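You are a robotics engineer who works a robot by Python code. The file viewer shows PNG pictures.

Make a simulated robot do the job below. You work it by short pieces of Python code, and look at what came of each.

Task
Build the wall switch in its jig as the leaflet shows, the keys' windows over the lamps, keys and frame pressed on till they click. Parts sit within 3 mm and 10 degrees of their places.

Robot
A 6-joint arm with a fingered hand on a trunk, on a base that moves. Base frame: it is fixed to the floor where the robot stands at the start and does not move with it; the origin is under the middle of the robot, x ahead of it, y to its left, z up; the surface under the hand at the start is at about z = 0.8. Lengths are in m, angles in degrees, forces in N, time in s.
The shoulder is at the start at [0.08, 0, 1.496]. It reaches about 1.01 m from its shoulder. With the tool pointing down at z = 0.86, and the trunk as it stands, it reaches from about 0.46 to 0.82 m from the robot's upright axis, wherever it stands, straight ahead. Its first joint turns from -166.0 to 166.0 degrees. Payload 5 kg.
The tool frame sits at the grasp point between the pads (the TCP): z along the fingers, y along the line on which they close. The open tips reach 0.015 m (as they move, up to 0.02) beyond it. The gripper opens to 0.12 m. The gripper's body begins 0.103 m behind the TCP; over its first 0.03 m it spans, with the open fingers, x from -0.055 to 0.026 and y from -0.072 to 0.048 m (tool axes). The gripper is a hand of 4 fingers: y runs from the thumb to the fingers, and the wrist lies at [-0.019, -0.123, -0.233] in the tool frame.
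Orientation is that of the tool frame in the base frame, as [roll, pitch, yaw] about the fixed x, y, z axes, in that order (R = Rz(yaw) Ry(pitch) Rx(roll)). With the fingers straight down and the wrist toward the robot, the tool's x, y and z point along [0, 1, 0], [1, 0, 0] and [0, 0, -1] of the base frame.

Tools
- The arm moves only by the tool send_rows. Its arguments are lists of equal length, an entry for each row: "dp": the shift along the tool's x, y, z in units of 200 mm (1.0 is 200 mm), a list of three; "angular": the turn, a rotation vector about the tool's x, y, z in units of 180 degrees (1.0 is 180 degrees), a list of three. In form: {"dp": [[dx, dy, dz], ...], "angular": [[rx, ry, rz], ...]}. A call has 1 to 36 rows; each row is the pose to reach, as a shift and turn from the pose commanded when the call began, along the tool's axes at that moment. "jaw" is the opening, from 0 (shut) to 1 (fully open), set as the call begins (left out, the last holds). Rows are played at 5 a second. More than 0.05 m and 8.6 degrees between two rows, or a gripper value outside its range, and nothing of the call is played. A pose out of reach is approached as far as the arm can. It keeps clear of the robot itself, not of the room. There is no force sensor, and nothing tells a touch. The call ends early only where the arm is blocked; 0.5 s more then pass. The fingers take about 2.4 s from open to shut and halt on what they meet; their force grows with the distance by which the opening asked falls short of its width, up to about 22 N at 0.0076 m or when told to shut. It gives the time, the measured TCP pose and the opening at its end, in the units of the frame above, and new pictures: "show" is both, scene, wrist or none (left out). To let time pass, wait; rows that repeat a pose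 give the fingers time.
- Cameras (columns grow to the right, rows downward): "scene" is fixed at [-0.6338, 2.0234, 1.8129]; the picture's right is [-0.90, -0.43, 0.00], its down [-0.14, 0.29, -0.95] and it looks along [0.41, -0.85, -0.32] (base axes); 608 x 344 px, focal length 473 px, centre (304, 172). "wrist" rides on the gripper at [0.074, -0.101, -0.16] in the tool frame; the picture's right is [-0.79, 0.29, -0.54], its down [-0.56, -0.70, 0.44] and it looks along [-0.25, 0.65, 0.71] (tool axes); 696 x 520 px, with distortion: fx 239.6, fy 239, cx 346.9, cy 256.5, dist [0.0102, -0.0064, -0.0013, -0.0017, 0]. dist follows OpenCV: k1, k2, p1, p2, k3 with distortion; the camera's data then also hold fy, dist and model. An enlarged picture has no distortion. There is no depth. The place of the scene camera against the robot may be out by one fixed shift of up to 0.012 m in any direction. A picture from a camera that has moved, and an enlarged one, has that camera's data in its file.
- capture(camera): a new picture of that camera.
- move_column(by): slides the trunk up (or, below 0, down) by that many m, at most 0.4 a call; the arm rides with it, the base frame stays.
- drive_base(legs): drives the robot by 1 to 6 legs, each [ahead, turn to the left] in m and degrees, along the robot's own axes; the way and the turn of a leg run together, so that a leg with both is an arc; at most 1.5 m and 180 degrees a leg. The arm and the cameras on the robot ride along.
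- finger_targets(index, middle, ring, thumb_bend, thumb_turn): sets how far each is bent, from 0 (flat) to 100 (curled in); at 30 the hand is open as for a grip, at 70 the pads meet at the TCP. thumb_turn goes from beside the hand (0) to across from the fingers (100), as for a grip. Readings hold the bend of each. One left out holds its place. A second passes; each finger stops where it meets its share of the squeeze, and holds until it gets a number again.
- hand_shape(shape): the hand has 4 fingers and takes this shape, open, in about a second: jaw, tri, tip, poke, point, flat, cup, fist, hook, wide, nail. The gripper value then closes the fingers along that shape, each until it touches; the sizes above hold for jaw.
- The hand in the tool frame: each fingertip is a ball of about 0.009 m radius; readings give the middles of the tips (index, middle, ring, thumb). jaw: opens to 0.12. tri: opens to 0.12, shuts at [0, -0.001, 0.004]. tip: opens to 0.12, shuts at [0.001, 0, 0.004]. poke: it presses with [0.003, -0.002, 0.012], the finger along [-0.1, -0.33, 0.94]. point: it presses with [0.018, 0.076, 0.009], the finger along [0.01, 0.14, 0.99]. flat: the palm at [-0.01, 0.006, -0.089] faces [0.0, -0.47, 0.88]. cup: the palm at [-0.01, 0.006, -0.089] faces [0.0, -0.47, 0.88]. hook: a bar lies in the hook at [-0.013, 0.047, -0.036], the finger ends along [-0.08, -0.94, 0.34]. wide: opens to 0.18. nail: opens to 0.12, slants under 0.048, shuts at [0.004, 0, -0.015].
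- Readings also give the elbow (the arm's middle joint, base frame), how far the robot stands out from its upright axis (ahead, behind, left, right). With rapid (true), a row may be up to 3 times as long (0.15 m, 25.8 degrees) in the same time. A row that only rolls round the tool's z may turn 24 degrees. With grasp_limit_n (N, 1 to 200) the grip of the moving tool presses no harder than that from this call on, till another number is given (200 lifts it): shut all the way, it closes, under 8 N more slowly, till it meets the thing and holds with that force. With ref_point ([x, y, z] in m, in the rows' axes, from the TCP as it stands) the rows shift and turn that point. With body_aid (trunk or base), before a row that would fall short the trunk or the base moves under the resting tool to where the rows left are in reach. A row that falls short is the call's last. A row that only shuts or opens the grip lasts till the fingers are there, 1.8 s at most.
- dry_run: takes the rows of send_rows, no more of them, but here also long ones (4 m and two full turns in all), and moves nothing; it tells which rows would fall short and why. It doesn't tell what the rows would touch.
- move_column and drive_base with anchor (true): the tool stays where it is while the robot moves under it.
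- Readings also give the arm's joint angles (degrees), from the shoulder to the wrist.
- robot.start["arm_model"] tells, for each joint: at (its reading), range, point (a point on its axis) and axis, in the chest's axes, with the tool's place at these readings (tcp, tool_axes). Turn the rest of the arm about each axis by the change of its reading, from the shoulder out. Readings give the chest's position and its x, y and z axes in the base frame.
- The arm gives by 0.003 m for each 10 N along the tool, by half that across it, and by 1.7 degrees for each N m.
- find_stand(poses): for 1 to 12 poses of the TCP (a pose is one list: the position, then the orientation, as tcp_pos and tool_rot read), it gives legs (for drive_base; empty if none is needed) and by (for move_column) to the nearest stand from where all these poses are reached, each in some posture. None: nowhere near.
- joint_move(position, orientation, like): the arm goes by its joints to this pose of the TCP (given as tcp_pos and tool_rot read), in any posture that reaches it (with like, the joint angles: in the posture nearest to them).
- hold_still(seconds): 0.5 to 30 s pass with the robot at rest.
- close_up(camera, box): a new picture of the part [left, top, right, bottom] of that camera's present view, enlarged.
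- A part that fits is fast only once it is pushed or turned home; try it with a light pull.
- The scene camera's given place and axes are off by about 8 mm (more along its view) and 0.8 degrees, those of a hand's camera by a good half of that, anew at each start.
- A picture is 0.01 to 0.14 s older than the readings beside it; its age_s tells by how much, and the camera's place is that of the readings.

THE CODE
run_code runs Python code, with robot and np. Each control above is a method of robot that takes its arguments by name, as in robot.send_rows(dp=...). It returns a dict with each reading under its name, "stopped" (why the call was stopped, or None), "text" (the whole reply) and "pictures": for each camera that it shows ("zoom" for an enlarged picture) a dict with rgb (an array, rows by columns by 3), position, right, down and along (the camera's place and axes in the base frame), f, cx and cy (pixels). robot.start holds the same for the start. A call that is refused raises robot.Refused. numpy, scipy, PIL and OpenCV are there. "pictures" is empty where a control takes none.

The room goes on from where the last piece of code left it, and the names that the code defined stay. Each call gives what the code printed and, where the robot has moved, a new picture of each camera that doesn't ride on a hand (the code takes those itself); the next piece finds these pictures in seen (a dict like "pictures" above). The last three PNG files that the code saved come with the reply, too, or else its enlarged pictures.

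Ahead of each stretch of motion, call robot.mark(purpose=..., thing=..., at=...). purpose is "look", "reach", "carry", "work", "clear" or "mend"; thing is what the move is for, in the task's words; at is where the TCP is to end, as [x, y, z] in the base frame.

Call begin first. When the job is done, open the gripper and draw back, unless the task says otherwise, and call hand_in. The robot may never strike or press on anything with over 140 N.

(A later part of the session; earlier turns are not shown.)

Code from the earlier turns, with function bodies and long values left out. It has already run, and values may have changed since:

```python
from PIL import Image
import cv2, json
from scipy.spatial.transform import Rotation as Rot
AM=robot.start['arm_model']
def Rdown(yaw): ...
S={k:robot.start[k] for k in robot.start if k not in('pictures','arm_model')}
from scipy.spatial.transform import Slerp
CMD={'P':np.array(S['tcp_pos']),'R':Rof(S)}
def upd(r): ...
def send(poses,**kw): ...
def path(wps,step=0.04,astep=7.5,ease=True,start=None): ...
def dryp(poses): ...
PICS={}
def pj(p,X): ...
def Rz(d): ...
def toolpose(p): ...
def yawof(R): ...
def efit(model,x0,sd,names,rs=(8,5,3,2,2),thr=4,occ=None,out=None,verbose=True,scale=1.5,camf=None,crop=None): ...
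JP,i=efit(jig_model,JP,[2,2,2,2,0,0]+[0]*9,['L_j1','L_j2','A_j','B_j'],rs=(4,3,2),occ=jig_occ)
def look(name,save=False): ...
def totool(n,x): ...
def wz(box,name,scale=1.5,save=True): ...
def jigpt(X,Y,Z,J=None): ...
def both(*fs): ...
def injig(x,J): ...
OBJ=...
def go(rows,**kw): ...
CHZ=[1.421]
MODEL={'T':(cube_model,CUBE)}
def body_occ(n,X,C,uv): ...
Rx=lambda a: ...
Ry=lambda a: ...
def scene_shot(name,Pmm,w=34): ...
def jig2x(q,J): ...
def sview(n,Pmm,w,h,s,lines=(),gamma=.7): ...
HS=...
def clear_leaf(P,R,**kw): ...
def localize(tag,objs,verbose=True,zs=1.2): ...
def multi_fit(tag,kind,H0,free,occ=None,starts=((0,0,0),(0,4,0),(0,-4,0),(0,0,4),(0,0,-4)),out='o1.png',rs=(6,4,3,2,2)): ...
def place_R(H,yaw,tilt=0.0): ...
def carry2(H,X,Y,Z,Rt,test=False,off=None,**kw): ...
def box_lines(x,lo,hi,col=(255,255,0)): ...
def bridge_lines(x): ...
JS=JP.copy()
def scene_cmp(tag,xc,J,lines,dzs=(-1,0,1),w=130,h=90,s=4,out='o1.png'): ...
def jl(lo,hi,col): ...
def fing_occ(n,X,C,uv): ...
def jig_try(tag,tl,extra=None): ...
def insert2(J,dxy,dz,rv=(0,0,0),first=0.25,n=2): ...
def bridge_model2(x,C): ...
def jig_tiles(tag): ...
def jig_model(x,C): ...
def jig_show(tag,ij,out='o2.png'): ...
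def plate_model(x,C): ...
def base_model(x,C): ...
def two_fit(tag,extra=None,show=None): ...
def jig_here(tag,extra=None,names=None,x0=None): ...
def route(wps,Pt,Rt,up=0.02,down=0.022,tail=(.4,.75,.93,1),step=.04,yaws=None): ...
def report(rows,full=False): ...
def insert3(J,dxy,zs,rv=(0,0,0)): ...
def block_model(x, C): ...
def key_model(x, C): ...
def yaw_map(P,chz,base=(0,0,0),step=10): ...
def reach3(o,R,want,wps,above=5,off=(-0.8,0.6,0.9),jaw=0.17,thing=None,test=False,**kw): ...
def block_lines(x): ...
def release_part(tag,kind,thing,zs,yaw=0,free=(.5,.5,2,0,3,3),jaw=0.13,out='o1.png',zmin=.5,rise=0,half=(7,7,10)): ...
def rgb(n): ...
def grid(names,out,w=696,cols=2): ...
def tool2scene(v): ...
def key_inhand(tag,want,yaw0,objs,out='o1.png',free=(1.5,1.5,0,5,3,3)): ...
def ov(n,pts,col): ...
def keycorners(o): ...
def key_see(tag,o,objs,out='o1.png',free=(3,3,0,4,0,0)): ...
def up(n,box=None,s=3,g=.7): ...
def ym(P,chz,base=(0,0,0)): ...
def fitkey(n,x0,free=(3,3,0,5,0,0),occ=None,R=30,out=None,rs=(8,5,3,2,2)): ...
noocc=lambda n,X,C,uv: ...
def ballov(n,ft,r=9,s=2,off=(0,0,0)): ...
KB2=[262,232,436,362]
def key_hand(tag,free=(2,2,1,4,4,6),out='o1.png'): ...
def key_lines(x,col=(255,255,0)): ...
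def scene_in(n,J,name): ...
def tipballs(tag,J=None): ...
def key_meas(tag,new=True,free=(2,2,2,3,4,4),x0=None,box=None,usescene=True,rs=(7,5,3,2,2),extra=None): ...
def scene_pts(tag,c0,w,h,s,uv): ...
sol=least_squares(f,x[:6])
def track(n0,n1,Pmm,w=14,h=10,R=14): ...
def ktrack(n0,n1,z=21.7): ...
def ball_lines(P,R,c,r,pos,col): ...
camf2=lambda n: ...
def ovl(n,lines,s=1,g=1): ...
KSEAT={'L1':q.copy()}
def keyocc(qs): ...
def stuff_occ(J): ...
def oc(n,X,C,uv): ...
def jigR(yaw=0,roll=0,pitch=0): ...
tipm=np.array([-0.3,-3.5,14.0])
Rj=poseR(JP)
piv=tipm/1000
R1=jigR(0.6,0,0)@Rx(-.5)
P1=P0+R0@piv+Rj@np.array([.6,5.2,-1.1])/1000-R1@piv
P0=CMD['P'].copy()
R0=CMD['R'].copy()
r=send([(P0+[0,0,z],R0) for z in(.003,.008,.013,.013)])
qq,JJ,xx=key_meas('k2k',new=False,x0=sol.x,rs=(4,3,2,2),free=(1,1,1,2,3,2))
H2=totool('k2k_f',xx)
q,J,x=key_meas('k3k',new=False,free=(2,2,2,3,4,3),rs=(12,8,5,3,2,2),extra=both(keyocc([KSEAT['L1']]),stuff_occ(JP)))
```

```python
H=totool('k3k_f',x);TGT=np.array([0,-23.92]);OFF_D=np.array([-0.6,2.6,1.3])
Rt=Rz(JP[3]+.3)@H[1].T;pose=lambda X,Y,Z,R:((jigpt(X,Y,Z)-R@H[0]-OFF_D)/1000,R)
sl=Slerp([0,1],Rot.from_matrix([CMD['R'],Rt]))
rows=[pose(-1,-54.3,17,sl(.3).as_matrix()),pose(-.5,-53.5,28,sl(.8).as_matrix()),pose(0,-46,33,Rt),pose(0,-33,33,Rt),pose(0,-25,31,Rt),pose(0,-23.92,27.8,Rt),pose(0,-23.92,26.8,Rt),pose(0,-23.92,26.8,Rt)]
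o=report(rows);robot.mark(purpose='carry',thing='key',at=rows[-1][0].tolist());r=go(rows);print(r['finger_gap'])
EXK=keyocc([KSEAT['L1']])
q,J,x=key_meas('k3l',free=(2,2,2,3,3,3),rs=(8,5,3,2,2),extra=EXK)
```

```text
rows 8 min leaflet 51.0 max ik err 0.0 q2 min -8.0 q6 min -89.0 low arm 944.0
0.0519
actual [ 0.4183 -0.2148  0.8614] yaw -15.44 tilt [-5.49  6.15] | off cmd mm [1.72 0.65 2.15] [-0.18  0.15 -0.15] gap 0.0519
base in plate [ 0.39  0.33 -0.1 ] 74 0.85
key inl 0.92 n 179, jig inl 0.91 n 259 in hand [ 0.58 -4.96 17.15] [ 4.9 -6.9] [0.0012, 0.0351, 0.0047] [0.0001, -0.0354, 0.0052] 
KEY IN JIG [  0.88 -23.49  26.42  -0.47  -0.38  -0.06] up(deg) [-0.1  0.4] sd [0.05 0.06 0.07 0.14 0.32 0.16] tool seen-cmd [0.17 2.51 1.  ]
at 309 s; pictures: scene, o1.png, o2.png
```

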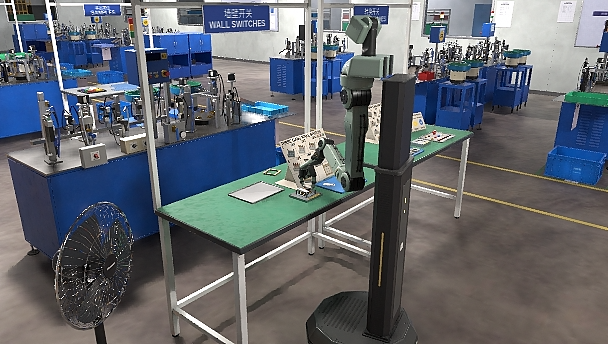

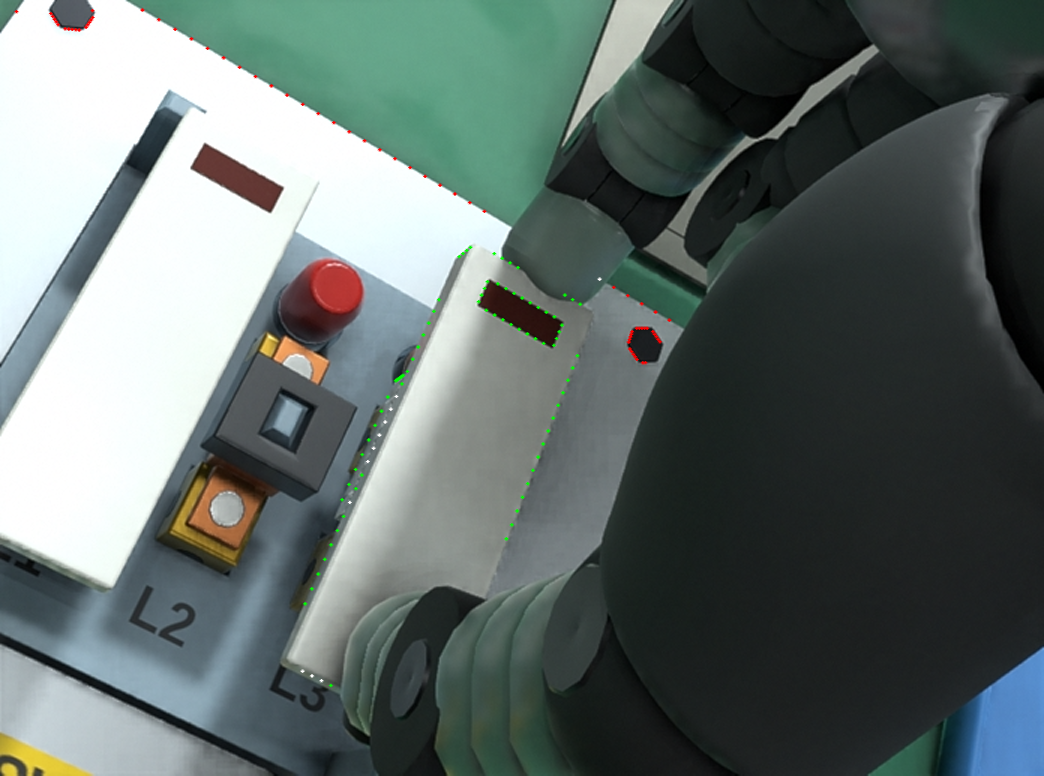

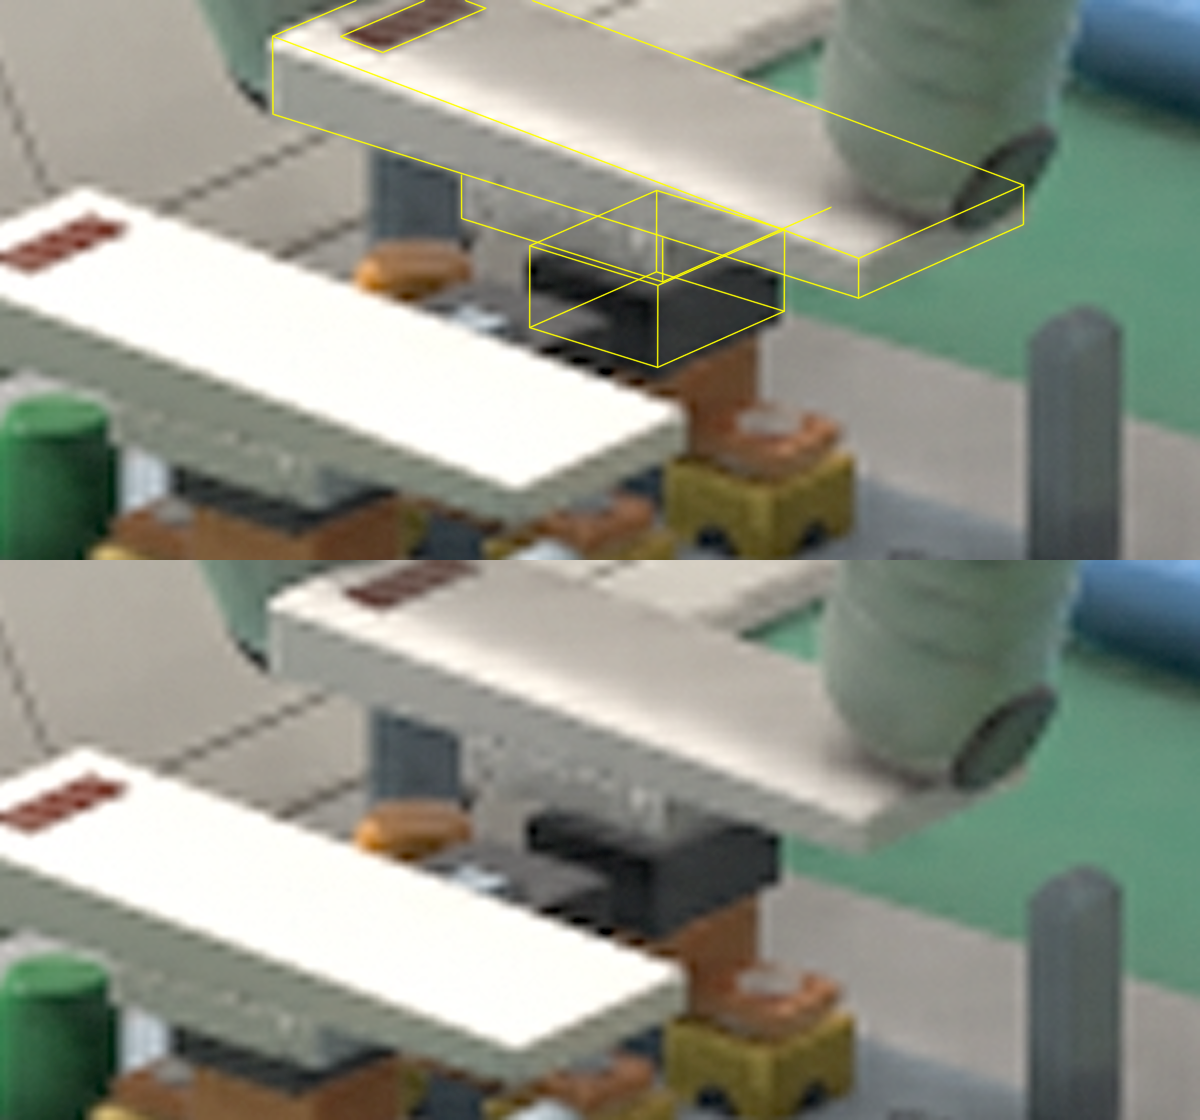

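```python
H=totool('k3l_f',x)
r=insert3(J,(-.7,-.45),[.6,1.8,3.6,5.0,5.4,5.4],rv=(.2,0,.7));print(r['stopped'],((r['tcp_pos']-CMD['P'])*1000).round(1))
q,J,x=key_meas('k3m',rs=(5,3,2,2),free=(1,1,1,2,3,2),extra=EXK)
```

```text
None [-0.6  1.1  0. ]
actual [ 0.4164 -0.2133  0.8545] yaw -14.74 tilt [-5.44  6.07] | off cmd mm [0.57 2.43 0.6 ] [-0.39  0.07 -0.15] gap 0.0519
base in plate [ 0.12  0.15 -0.39] 64 0.97
key inl 0.81 n 184, jig inl 0.89 n 228 in hand [ 0.69 -4.93 16.96] [ 4.6 -6.7] [0.0011, 0.0356, 0.0038] [-0.0005, -0.0356, 0.003] 
KEY IN JIG [ -0.55 -23.49  20.89   0.13  -0.07   0.03] up(deg) [0.  0.1] sd [0.05 0.06 0.07 0.13 0.32 0.16] tool seen-cmd [-0.45  3.15  0.69]
at 311 s; pictures: scene, o1.png, o2.png
```

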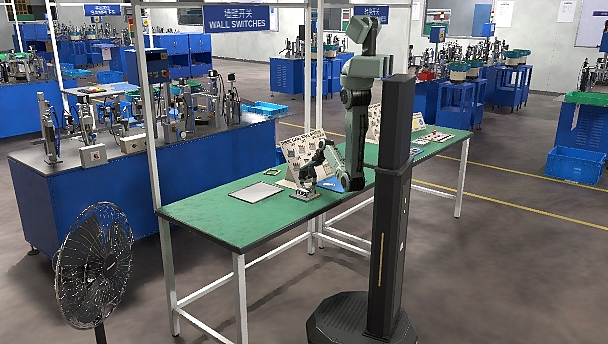

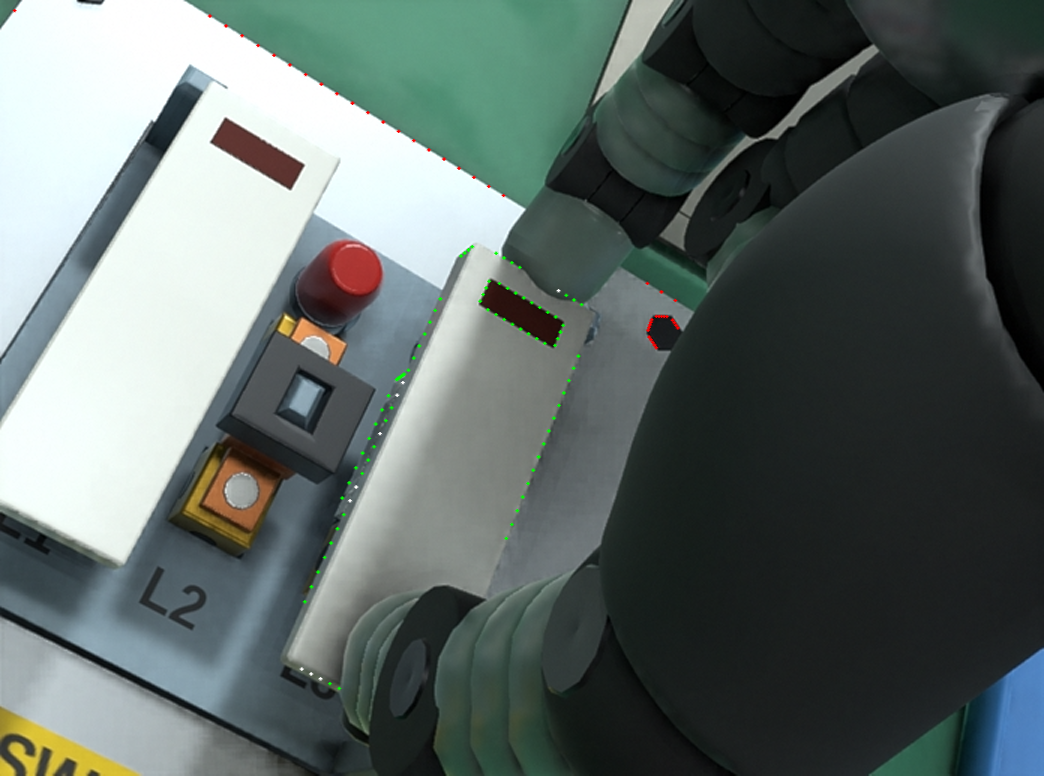

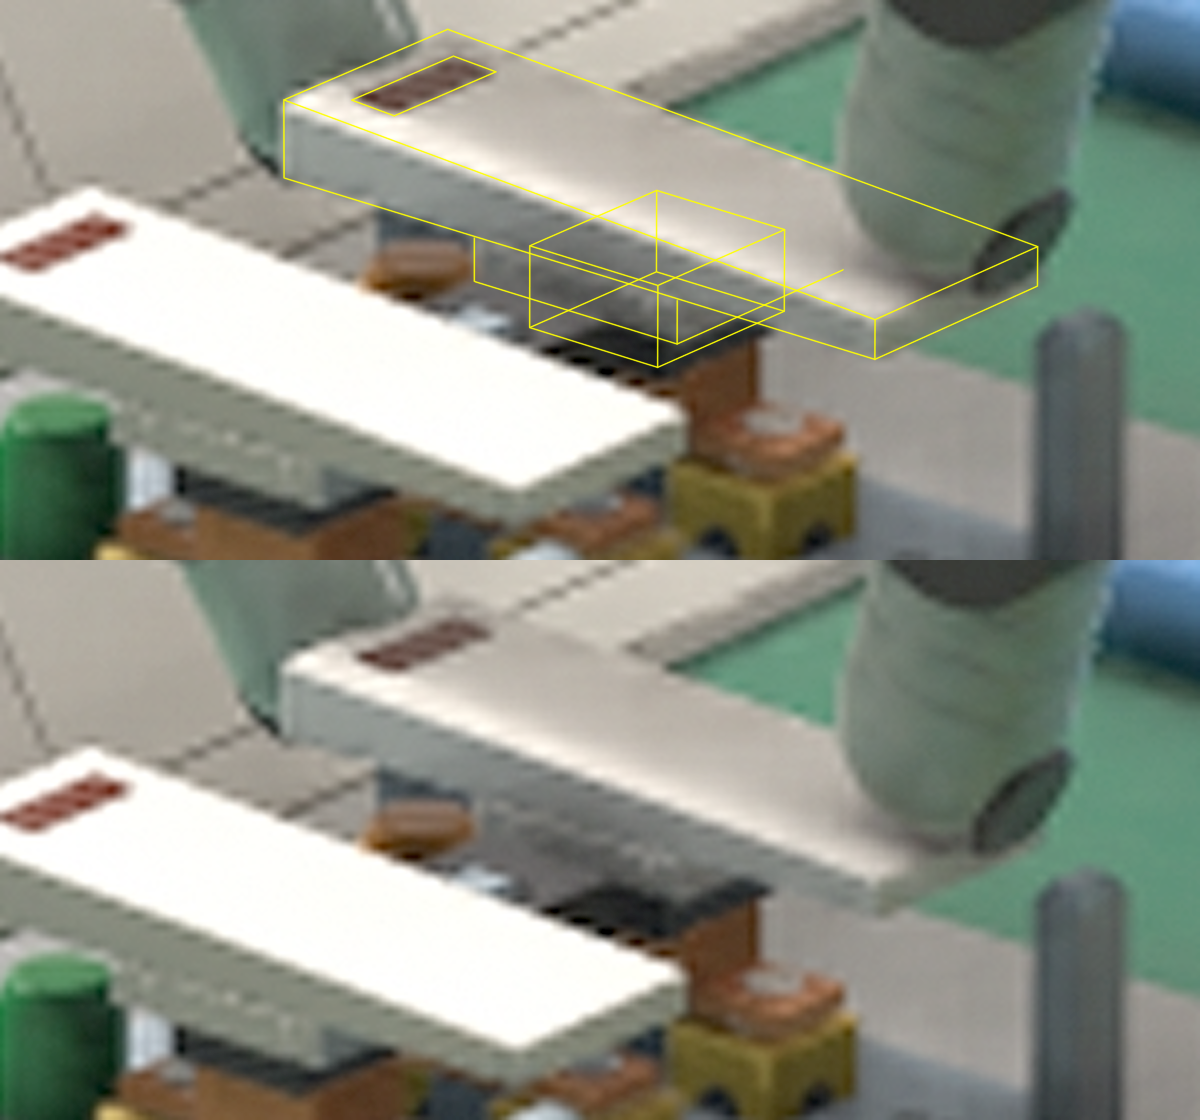

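```python
robot.mark(purpose='work',thing='key',at=(CMD['P']-[0,0,.0098]).tolist())
r=insert3(J,(.55,-.45),[.3,1.2,3,5.5,8,9.8,9.8]);print(r['stopped'],((r['tcp_pos']-CMD['P'])*1000).round(1),r['fingertips'][0],r['fingertips'][3])
H0=H;q,J,x=key_meas('k3n',rs=(8,5,3,2,2),free=(1,1,1,2,3,2),extra=EXK,x0=jig2x(np.array([0,-23.9,19.8,0,0,0]),JP)[:6]-np.r_[0,0,0,0,0,0]);ktrack('k3m_s','k3n_s',20.9)
```

```text
None [0.2 1.9 7.7] [0.0011, 0.0351, 0.0025] [-0.0009, -0.0359, 0.0029]
actual [ 0.4171 -0.2151  0.8512] yaw -14.59 tilt [-5.63  5.93] | off cmd mm [0.82 1.19 7.08] [-0.52  0.25  0.01] gap 0.0527
base in plate [ 0.1   0.11 -0.37] 69 0.9
key inl 0.82 n 193, jig inl 0.88 n 226 in hand [ 1.23 -6.18 15.4 ] [ 3.1 -7.1] [0.0011, 0.0351, 0.0025] [-0.0009, -0.0359, 0.0029] 
KEY IN JIG [  0.2  -23.91  19.68   0.4    1.24  -0.29] up(deg) [-0.3 -1.2] sd [0.05 0.06 0.06 0.14 0.3  0.11] tool seen-cmd [0.69 2.5  7.55]
   window [-0.15 -0.68  0.97]   win corner [ 3.92 -1.88  0.9 ]   socket corner [-0.22 -0.67  0.97]   thin corner [-0.07 -0.45  0.91]   post [ 0. -0.  1.]   post2 [ 0.15 -0.15  0.93]
at 312 s; pictures: scene, o1.png, o2.png
```

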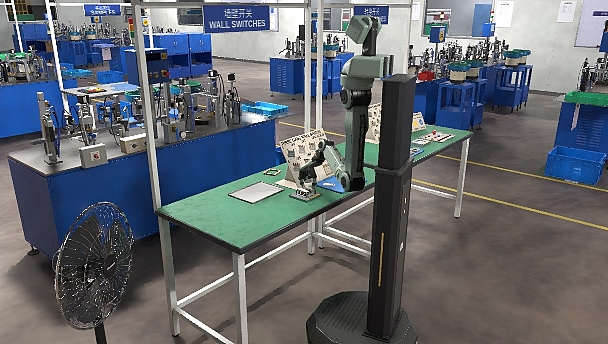

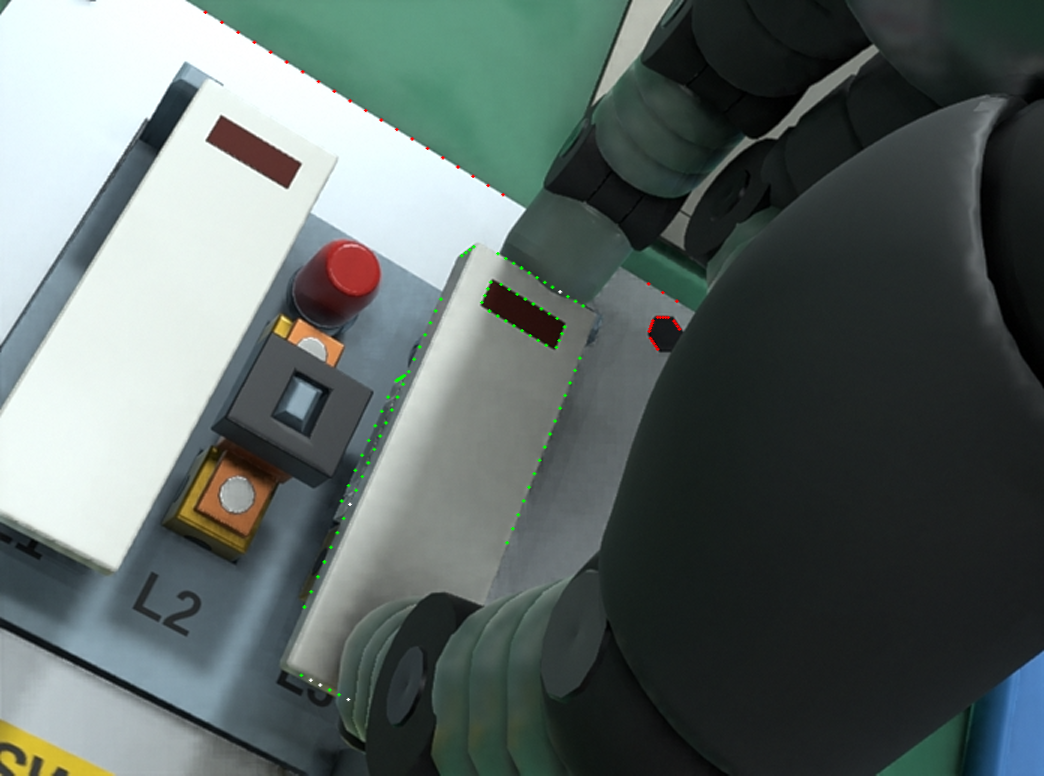

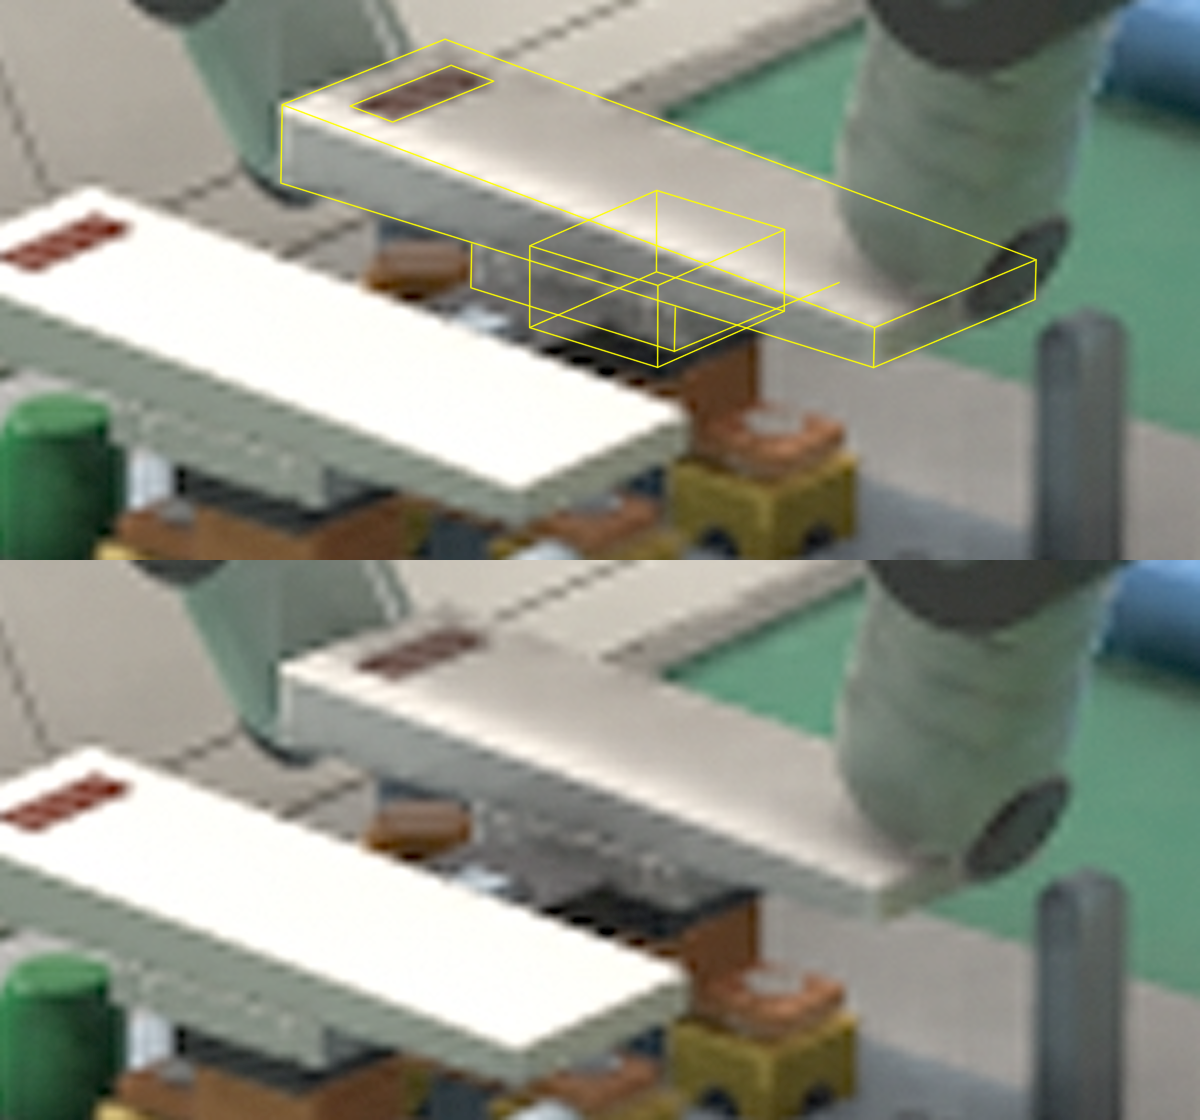

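```python
robot.mark(purpose='work',thing='key',at=(CMD['P']+[0,0,.011]).tolist())
r=insert3(J,(0,0),[-4,-8,-10,-11.1,-11.1]);print(r['stopped'],((r['tcp_pos']-CMD['P'])*1000).round(1),r['fingertips'][0],r['fingertips'][3])
look('k3o');scene_shot('k3o_s',jigpt(0,TGT[1]/2,25),w=36);ktrack('k3n_s','k3o_s',19.7)
c0=jigpt(0,-5,20,JS);Image.fromarray(np.vstack([sview('k3n_s',c0,380,170,3,[]),sview('k3o_s',c0,380,170,3,[])])).save('o2.png')
```

```text
None [0.2 1.3 0. ] [0.0011, 0.0351, 0.0025] [-0.0009, -0.0359, 0.0029]
actual [ 0.4163 -0.2138  0.8564] yaw -14.57 tilt [-5.51  6.06] | off cmd mm [-0.01  2.49  1.24] [-0.39  0.13  0.02] gap 0.0523
   window [-0.75  1.43  0.96]   win corner [0.75 1.36 0.6 ]   socket corner [0.   1.57 0.94]   thin corner [0.   1.04 0.77]   post [ 0.   -0.22  0.98]   post2 [-0.07  2.7   0.94]
at 313 s; pictures: scene, o2.png
```

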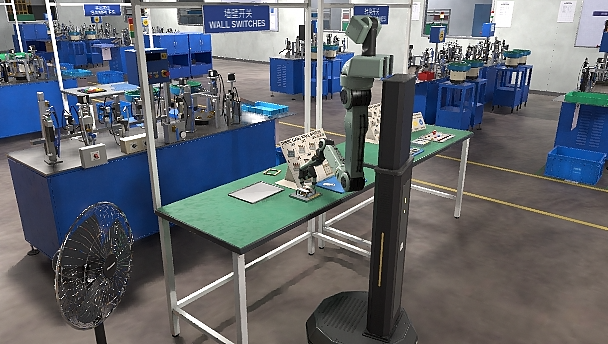

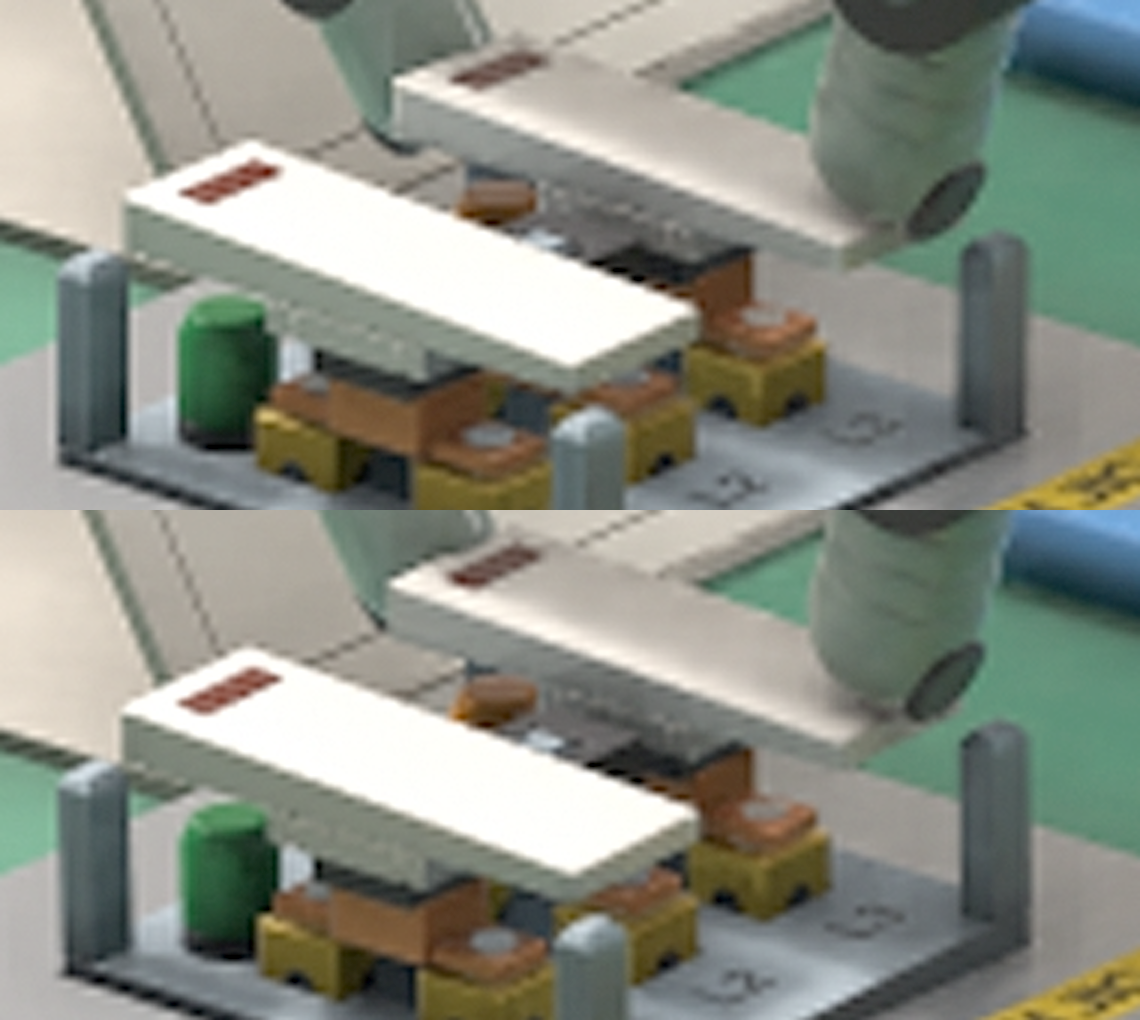

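```python
KSEAT['L3']=q.copy();robot.mark(purpose='clear',thing='key',at=(CMD['P']+[0,0,.05]).tolist())
r=insert3(J,(0,0),[1.8,3.0,3.0])
P0=CMD['P'].copy();R0=CMD['R'].copy();Pm=P0+R0@np.array([0,-.002,0])
r=send([(P0,R0),(P0+[0,0,.001],R0),(Pm+[0,0,.004],R0),(Pm+[0,0,.012],R0)],jaw=.68);print(r['finger_gap'],S['chest position'],CHZ)
RK1=Rdown(-173.5)@Rx(-.7);PK1=(OBJ['K1'][:3]-RK1@np.array([0,-3.5,13.3]))/1000
Rt=Rz(JP[3]+.5)@H[1].T;Pj=(jigpt(0,0,11)-Rt@H[0]-OFF_D)/1000
for chz in(1.44,1.45,1.46,1.47,1.48,1.49,1.5):
    o=[]
    for P,R,q0 in((PK1,RK1,[20,20,0,80,-40,-110,100]),(PK1+[0,0,.04],RK1,[20,20,0,80,-40,-110,100]),(Pj,Rt,S['joint angles']),(Pj+[0,0,.035],Rt,S['joint angles'])):
        c=clear_leaf(P,R,q=np.array(q0,float),chz=chz);o.append((c[0],c[3],c[2][[0,1,3,4,5,6]].astype(int).tolist()))
    print(chz,o)
print(AM['range'])
```

```text
0.0813 [0.0005, 0.0014, 1.4213] [1.421]
1.44 [(25.0, np.float64(4.3), [41, 23, 69, -30, -115, 125]), (45.0, np.float64(33.9), [42, 22, 73, -32, -115, 122]), (52.0, np.float64(0.0), [41, -8, 114, 17, -80, -23]), (68.0, np.float64(0.0), [41, -7, 119, 16, -86, -22])]
1.45 [(25.0, np.float64(0.0), [41, 23, 67, -30, -114, 126]), (45.0, np.float64(26.7), [42, 22, 72, -31, -115, 123]), (52.0, np.float64(0.0), [41, -8, 113, 17, -79, -24]), (68.0, np.float64(0.0), [41, -7, 118, 17, -84, -22])]
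1.46 [(25.0, np.float64(0.0), [41, 23, 65, -29, -113, 127]), (45.0, np.float64(19.3), [42, 23, 70, -31, -115, 123]), (52.0, np.float64(0.0), [41, -9, 111, 17, -77, -24]), (68.0, np.float64(0.0), [41, -8, 116, 17, -83, -23])]
1.47 [(25.0, np.float64(0.0), [41, 23, 63, -29, -111, 128]), (45.0, np.float64(11.8), [42, 23, 70, -31, -115, 124]), (52.0, np.float64(0.0), [41, -9, 109, 17, -75, -25]), (68.0, np.float64(0.0), [41, -8, 115, 17, -81, -23])]
1.48 [(25.0, np.float64(0.0), [41, 24, 61, -29, -109, 128]), (45.0, np.float64(4.3), [41, 23, 69, -30, -115, 125]), (52.0, np.float64(0.0), [41, -9, 108, 17, -74, -25]), (68.0, np.float64(0.0), [41, -8, 113, 17, -79, -24])]
1.49 [(25.0, np.float64(0.0), [41, 24, 59, -28, -108, 129]), (45.0, np.float64(0.0), [41, 23, 67, -30, -114, 126]), (52.0, np.float64(0.0), [41, -9, 106, 17, -72, -26]), (68.0, np.float64(0.0), [41, -8, 112, 17, -78, -24])]
1.5 [(25.0, np.float64(0.0), [41, 25, 56, -28, -106, 130]), (45.0, np.float64(0.0), [41, 23, 65, -29, -113, 127]), (52.0, np.float64(0.0), [41, -9, 104, 17, -71, -26]), (68.0, np.float64(0.0), [41, -9, 110, 17, -76, -25])]
[[-164.0, 164.0], [-66.0, 124.0], [0.0, 0.0], [2.0, 147.0], [-164.0, 164.0], [-115.0, 115.0], [-172.0, 172.0]]
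at 316 s; pictures: scene
```

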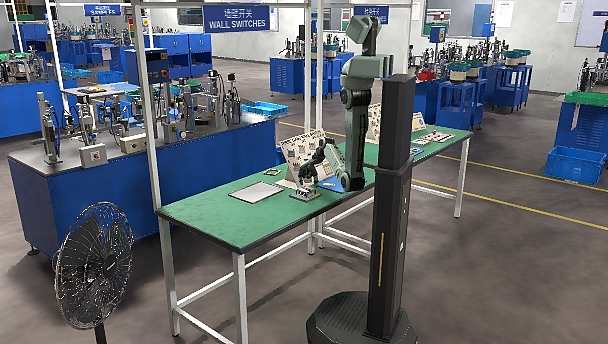

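```python
robot.mark(purpose='reach',thing='key',at=PK1.tolist())
r=robot.move_column(by=0.085);upd(r);dz=S['chest position'][2]-1.4213;print(dz,S['tcp_pos']);CMD['P']=CMD['P']+[0,0,.085];CHZ[0]=1.421+.085
look('k3p');wz([240,270,356,357],'k3p_f',save=False);scene_shot('k3p_s',jigpt(0,0,25),w=36)
Image.fromarray(up('k3p_f',s=1.5,g=1)).save('o1.png');Image.fromarray(up('k3p_s',s=2)).save('o2.png')
```

```text
0.08089999999999997 [0.4143, -0.215, 0.9494]
actual [ 0.4143 -0.2141  0.95  ] yaw -14.56 tilt [-5.63  6.08] | off cmd mm [-0.03  1.66  0.54] [-0.37  0.24  0.03] gap 0.0813
at 318 s; pictures: scene, o1.png, o2.png
```

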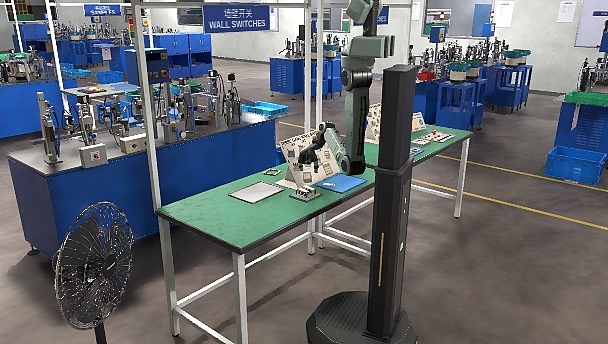

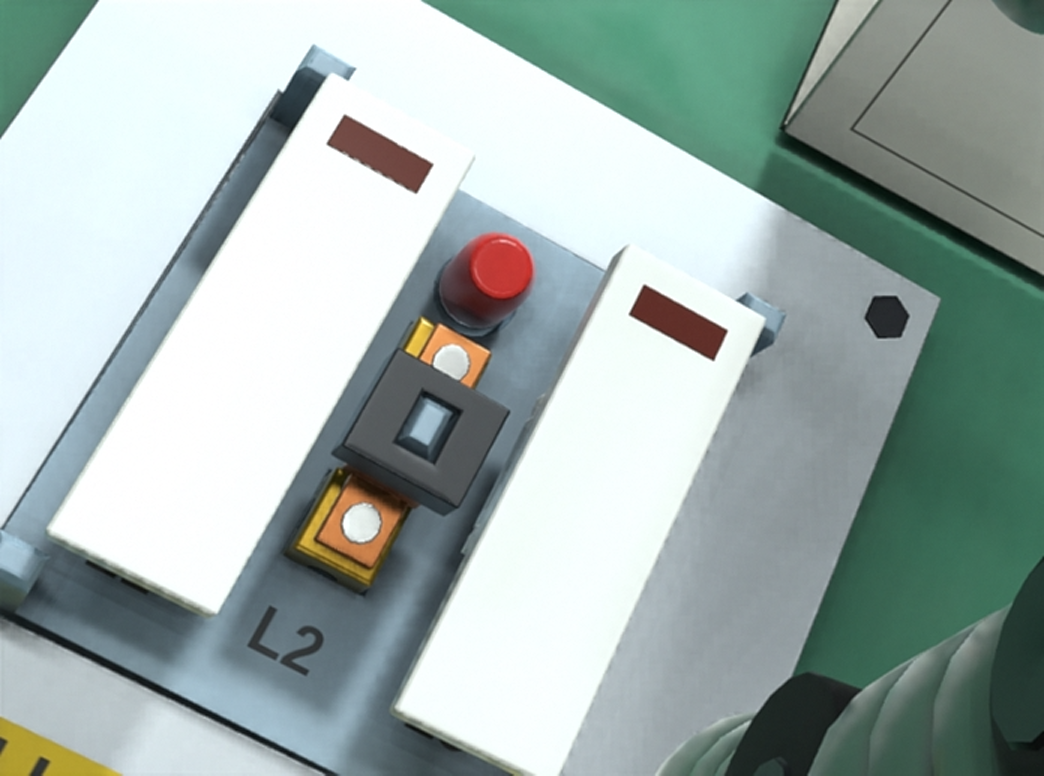

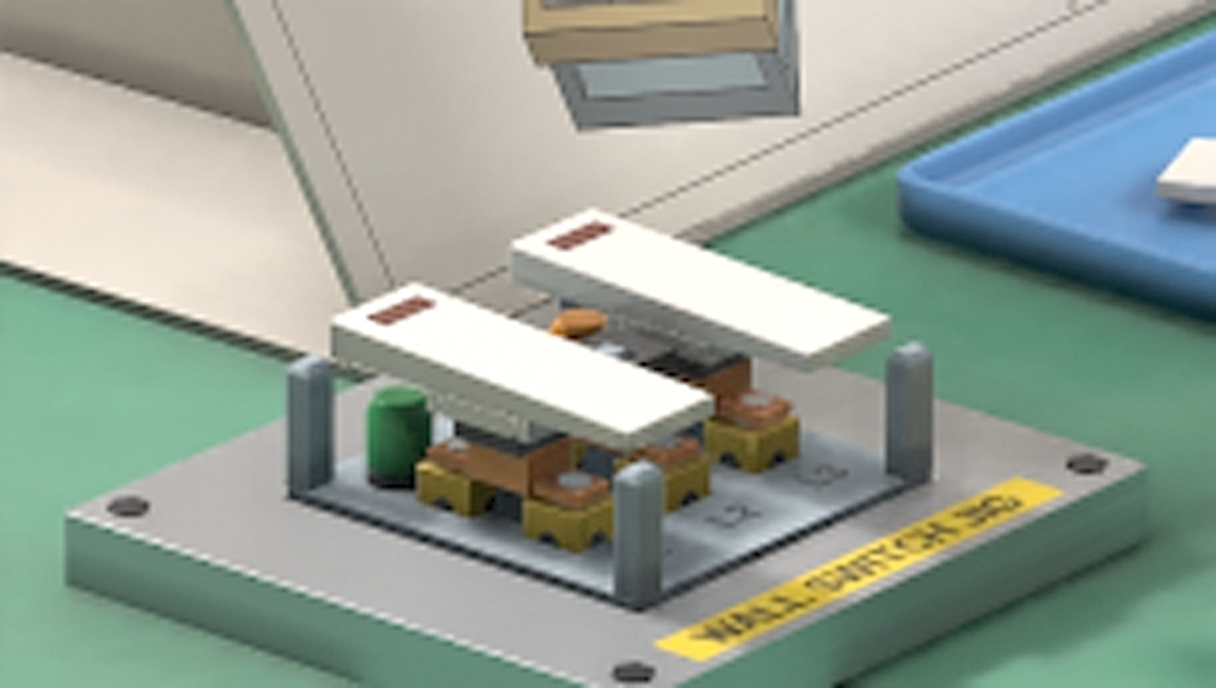

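```python
print(S['chest position']);jig_tiles('k3p');J,ij=jig_here('k3p',keyocc([KSEAT['L1'],KSEAT['L3']]));model,ex=MODEL['K']
for k in('L1','L3'):
    q0=KSEAT[k].copy();q0[2]=19.7;q0[4:6]=0
    x,i=efit(model,np.r_[jig2x(q0,J)[:6],ex],[1,1,0,1,0,0]+[0]*len(ex),['k3p_f'],occ=both(fing_occ,body_occ),rs=(5,3,2,2),verbose=False);print(k,injig(x,J).round(2),i['n'],round(i['inl'],2),i['sd'][:4].round(2))
OFFK=np.array([-2,1.5,2.2]);wantL=np.array([0,-3.5,13.3])
Pg=(OBJ['K1'][:3]+[0,0,8]-RK1@wantL-OFFK)/1000
def route2(wps,yaws,Pt,Rt,down,tail,first=None):
    Z=np.array([0,0,1.]);R0=CMD['R'];T0=Rdown(yawof(R0)).T@R0;T1=Rdown(yaws[-1]).T@Rt;sl=Slerp([0,1],Rot.from_matrix([T0,T1]));n=len(yaws)
    w=[(np.array(p,float),Rdown(y)@sl((k+1)/n).as_matrix()) for k,(p,y) in enumerate(zip(list(wps)+[Pt+Z*down],yaws))]
    rows=list(first or []);rows+=path(w,astep=7.7,start=rows[-1] if rows else None)
    return rows+[(Pt+Z*down*(1-f),Rt) for f in tail]
rows=route2([(.385,-.28,.925),(.355,-.345,.885)],[-75,-130,-173.5],Pg,RK1,.02,(.4,.75,.93,1));o=report(rows,True);print(dryp(rows)[:100])
```

```text
[-0.0007, -0.0004, 1.5022]
base in plate [-0.4   0.47  0.16] 175 0.75
L1 [ 0.68 23.74 19.7  -0.44  0.    0.  ] 90 0.64 [0.04 0.03 0.   0.08]
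L3 [  0.16 -24.35  19.7    0.33   0.     0.  ] 103 0.73 [0.04 0.03 0.   0.09]
[[   0.412   -0.22     0.948  -18.926   44.      -6.     119.      16.     -86.     -21.       0.      98.       1.    1029.   ]
 [   0.409   -0.228    0.946  -26.902   44.      -8.     120.      12.     -84.     -14.       0.      99.       1.    1029.   ]
 [   0.405   -0.236    0.943  -34.872   43.      -9.     120.       7.     -81.      -6.       0.     100.       1.    1030.   ]
 [   0.401   -0.245    0.94   -42.835   42.      -9.     120.       3.     -80.       2.       0.     103.       1.    1030.   ]
 [   0.397   -0.253    0.937  -50.793   41.     -10.     120.      -2.     -79.      11.       0.     106.       1.    1030.   ]
 [   0.393   -0.262    0.933  -58.744   40.     -10.     119.      -7.     -78.      20.       0.     110.       1.    1030.   ]
 [   0.389   -0.271    0.929  -66.69    38.     -10.     118.     -12.     -79.      29.       0.     114.       1.    1030.   ]
 [   0.385   -0.28     0.925  -74.63    37.      -9.     117.     -17.     -80.      37.       0.     119.       1.    1030.   ]
 [   0.381   -0.289    0.921  -82.591   36.      -8.     115.     -22.     -82.      46.       0.     123.       0.    1030.   ]
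 [   0.375   -0.298    0.916  -90.549   36.      -7.     113.     -25.     -85.      53.       0.     126.       0.    1029.   ]
 [   0.369   -0.308    0.91   -98.502   35.      -5.     110.     -29.     -87.      61.       0.     129.       0.    1029.   ]
 [   0.364   -0.318    0.904 -106.45    35.      -3.     107.     -31.     -90.      68.       0.     129.      19.    1029.   ]
 [   0.359   -0.327    0.898 -114.394   35.      -1.     104.     -33.     -93.      75.       0.     116.      19.    1030.   ]
 [   0.356   -0.336    0.891 -122.334   36.       1.     100.     -35.     -96.      82.       0.     103.      19.    1032.   ]
 [   0.355   -0.345    0.885 -130.271   36.       4.      96.     -36.     -99.      89.       0.      89.      19.    1035.   ]
 [   0.355   -0.354    0.878 -138.211   37.       7.      90.     -36.    -102.      96.       0.      76.      19.    1039.   ]
 [   0.355   -0.362    0.871 -146.146   37.      11.      85.     -35.    -105.     103.       0.      64.      19.    1045.   ]
 [   0.356   -0.369    0.864 -154.078   38.      14.      79.     -34.    -107.     110.       0.      54.      19.    1049.   ]
 [   0.357   -0.377    0.857 -162.007   40.      18.      72.     -32.    -108.     117.       0.      45.      19.    1043.   ]
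 [   0.358   -0.384    0.849 -169.933   41.      22.      64.     -30.    -109.     125.       0.      38.      19.    1037.   ]
 [   0.359   -0.387    0.846 -173.5     41.      24.      60.     -29.    -109.     129.       0.      36.      19.    1034.   ]
 [   0.359   -0.387    0.838 -173.5     41.      24.      58.     -28.    -108.     129.       0.      32.      19.    1027.   ]
 [   0.359   -0.387    0.831 -173.5     41.      25.      56.     -28.    -107.     130.       0.      28.      19.    1021.   ]
 [   0.359   -0.387    0.827 -173.5     41.      25.      56.     -28.    -106.     131.       0.      26.      19.    1018.   ]
 [   0.359   -0.387    0.826 -173.5     41.      25.      55.     -28.    -106.     131.       0.      25.      19.    1017.   ]]
rows 25 min leaflet 25.0 max ik err 0.0 q2 min -10.0 q6 min -109.0 low arm 1017.0
every row is in reach
fingertips at the last pose, as now bent (base frame): [[0.31, -0.392, 0.823],
at 318 s; pictures: scene, 1336_zoom.png, 1337_zoom.png, 1338_zoom.png
```

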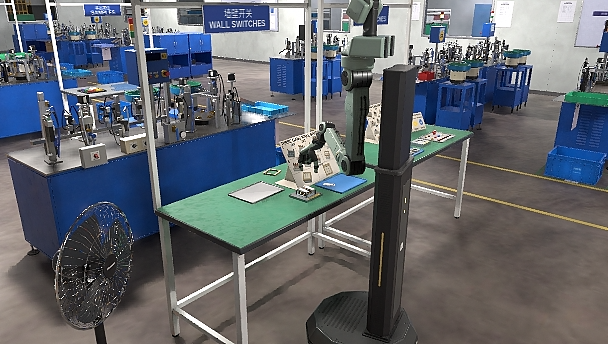

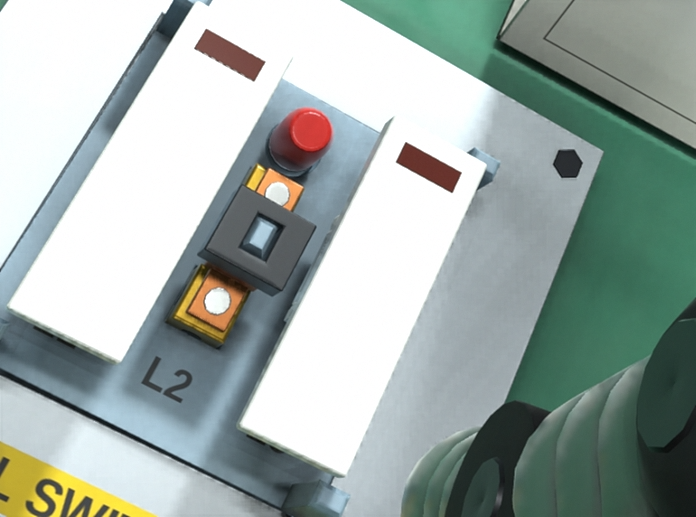

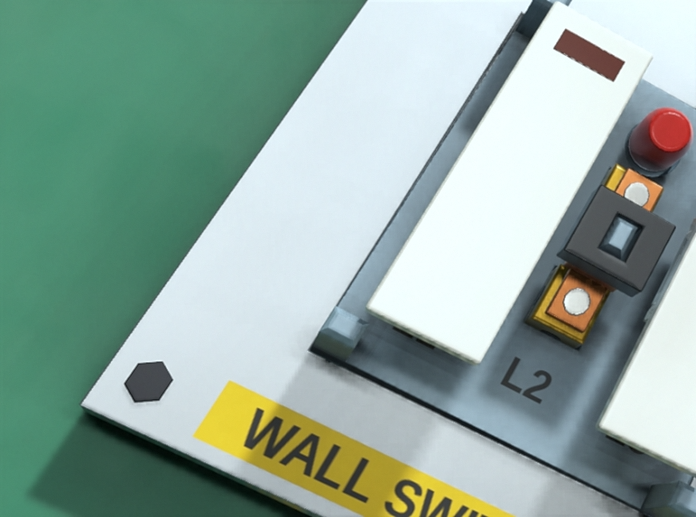

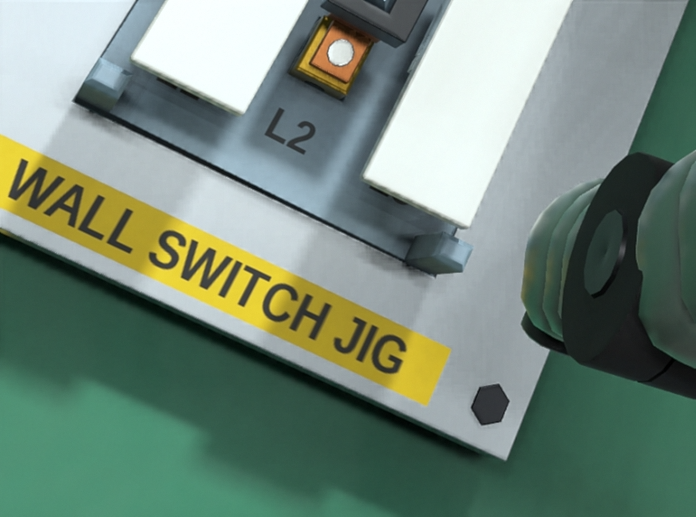

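```python
print(HS[16:].round(0));P,R=toolpose(PICS['k3p'])
c0=P*1000+[-40,20,130];scene_shot('k3p_h',c0,w=130);pos=PICS['k3p_h']['position']
L=[ball_lines(P,R,b[:3],b[3],pos,(255,0,0) if k!=19 else (255,255,0)) for k,b in enumerate(HS) if k>=12]
im=up('k3p_h',s=2).copy()
for l,col in L: cv2.polylines(im,[np.round((pj(PICS['k3p_h'],l)+.5)*2*16).astype(np.int32)],False,col,1,cv2.LINE_AA,4)
Image.fromarray(im).save('o1.png')
c0=np.array([330,-400,950.])
```

```text
[[ -17.  -55. -165.   45.]
 [ -18.  -90. -200.   48.]
 [ -19. -123. -233.   58.]
 [  74. -105. -168.   36.]
 [  40. -110. -190.   35.]]
at 318 s; pictures: o1.png
```

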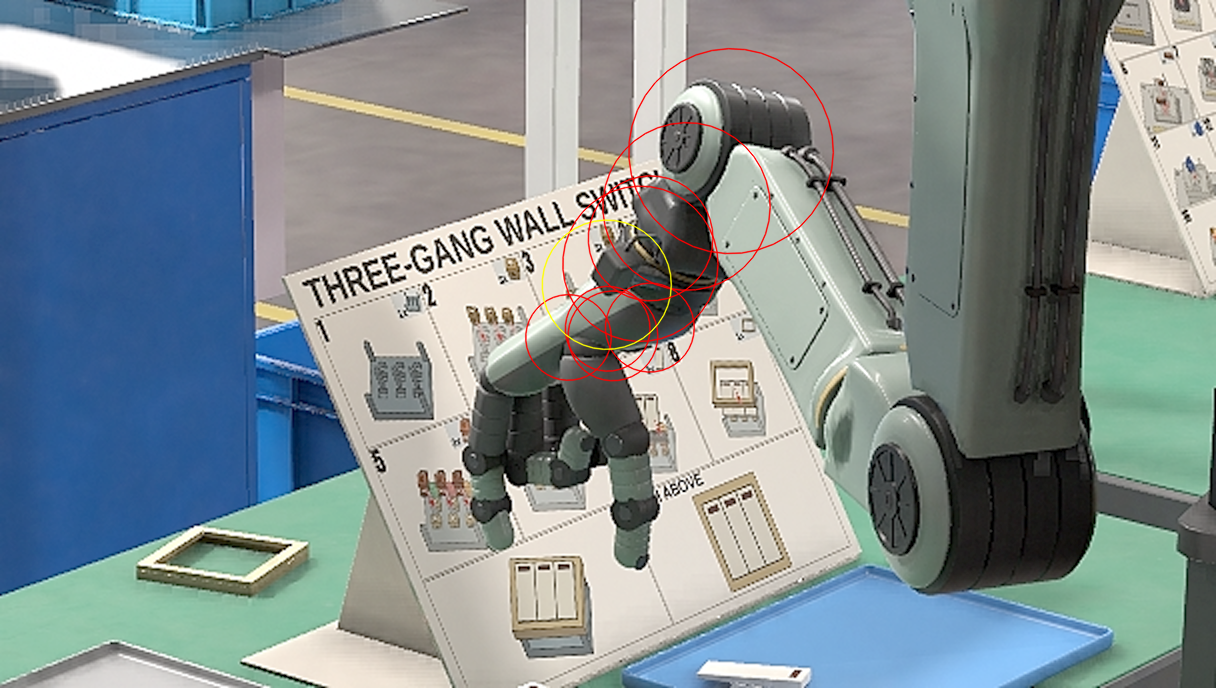

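```python
ONTRAY=['K1'];r=go(rows,jaw=.69);print(r['stopped'],r['finger_gap'],S['chest position'])
look('k1a');wz(KB2,'k1a_f',save=False)
x,i=fitkey('k1a_f',np.r_[OBJ['K1'][:3]-[-1,1.5,.3],OBJ['K1'][3],0,0],free=(3,3,0,4,0,0),out='o1.png',R=35);print(i['n'],i['inl'],(x[:4]-OBJ['K1']).round(2),totool('k1a_f',x)[0],x[3]-yawof(PICS['k1a']['Rt']),S['fingertips'])
x2,i2=fitkey('k1a_f',x,free=(3,3,3,4,0,0),R=0);print((x2[:4]-OBJ['K1']).round(2),totool('k1a_f',x2)[0],i2['sd'][:6].round(2))
c0=np.array([360,-385,820.]);scene_shot('k1a_s',c0,w=36);Image.fromarray(up('k1a_s',s=2)).save('o2.png')
```

```text
None 0.0819 [-0.0009, -0.0005, 1.5022]
actual [ 0.3577 -0.385   0.8283] yaw -173.48 tilt [-0.71 -0.09] | off cmd mm [-1.58  2.22  2.38] [-0.01  0.01  0.02] gap 0.0819
103 0.883495145631068 [ 2.58 -0.08 -0.3  -0.14] [ 1.035  -5.658  21.7557] -0.15395864181701313 [[0.0005, 0.0504, 0.0046], [-0.0116, -0.0044, -0.0554], [-0.0333, -0.0085, -0.0655], [-0.0001, -0.0511, 0.0042]]
[ 3.07 -0.28  0.36 -0.06] [ 1.2913 -6.1146 21.0856] [0.12 0.06 0.18 0.13 0.   0.  ]
at 323 s; pictures: scene, o1.png, o2.png
```

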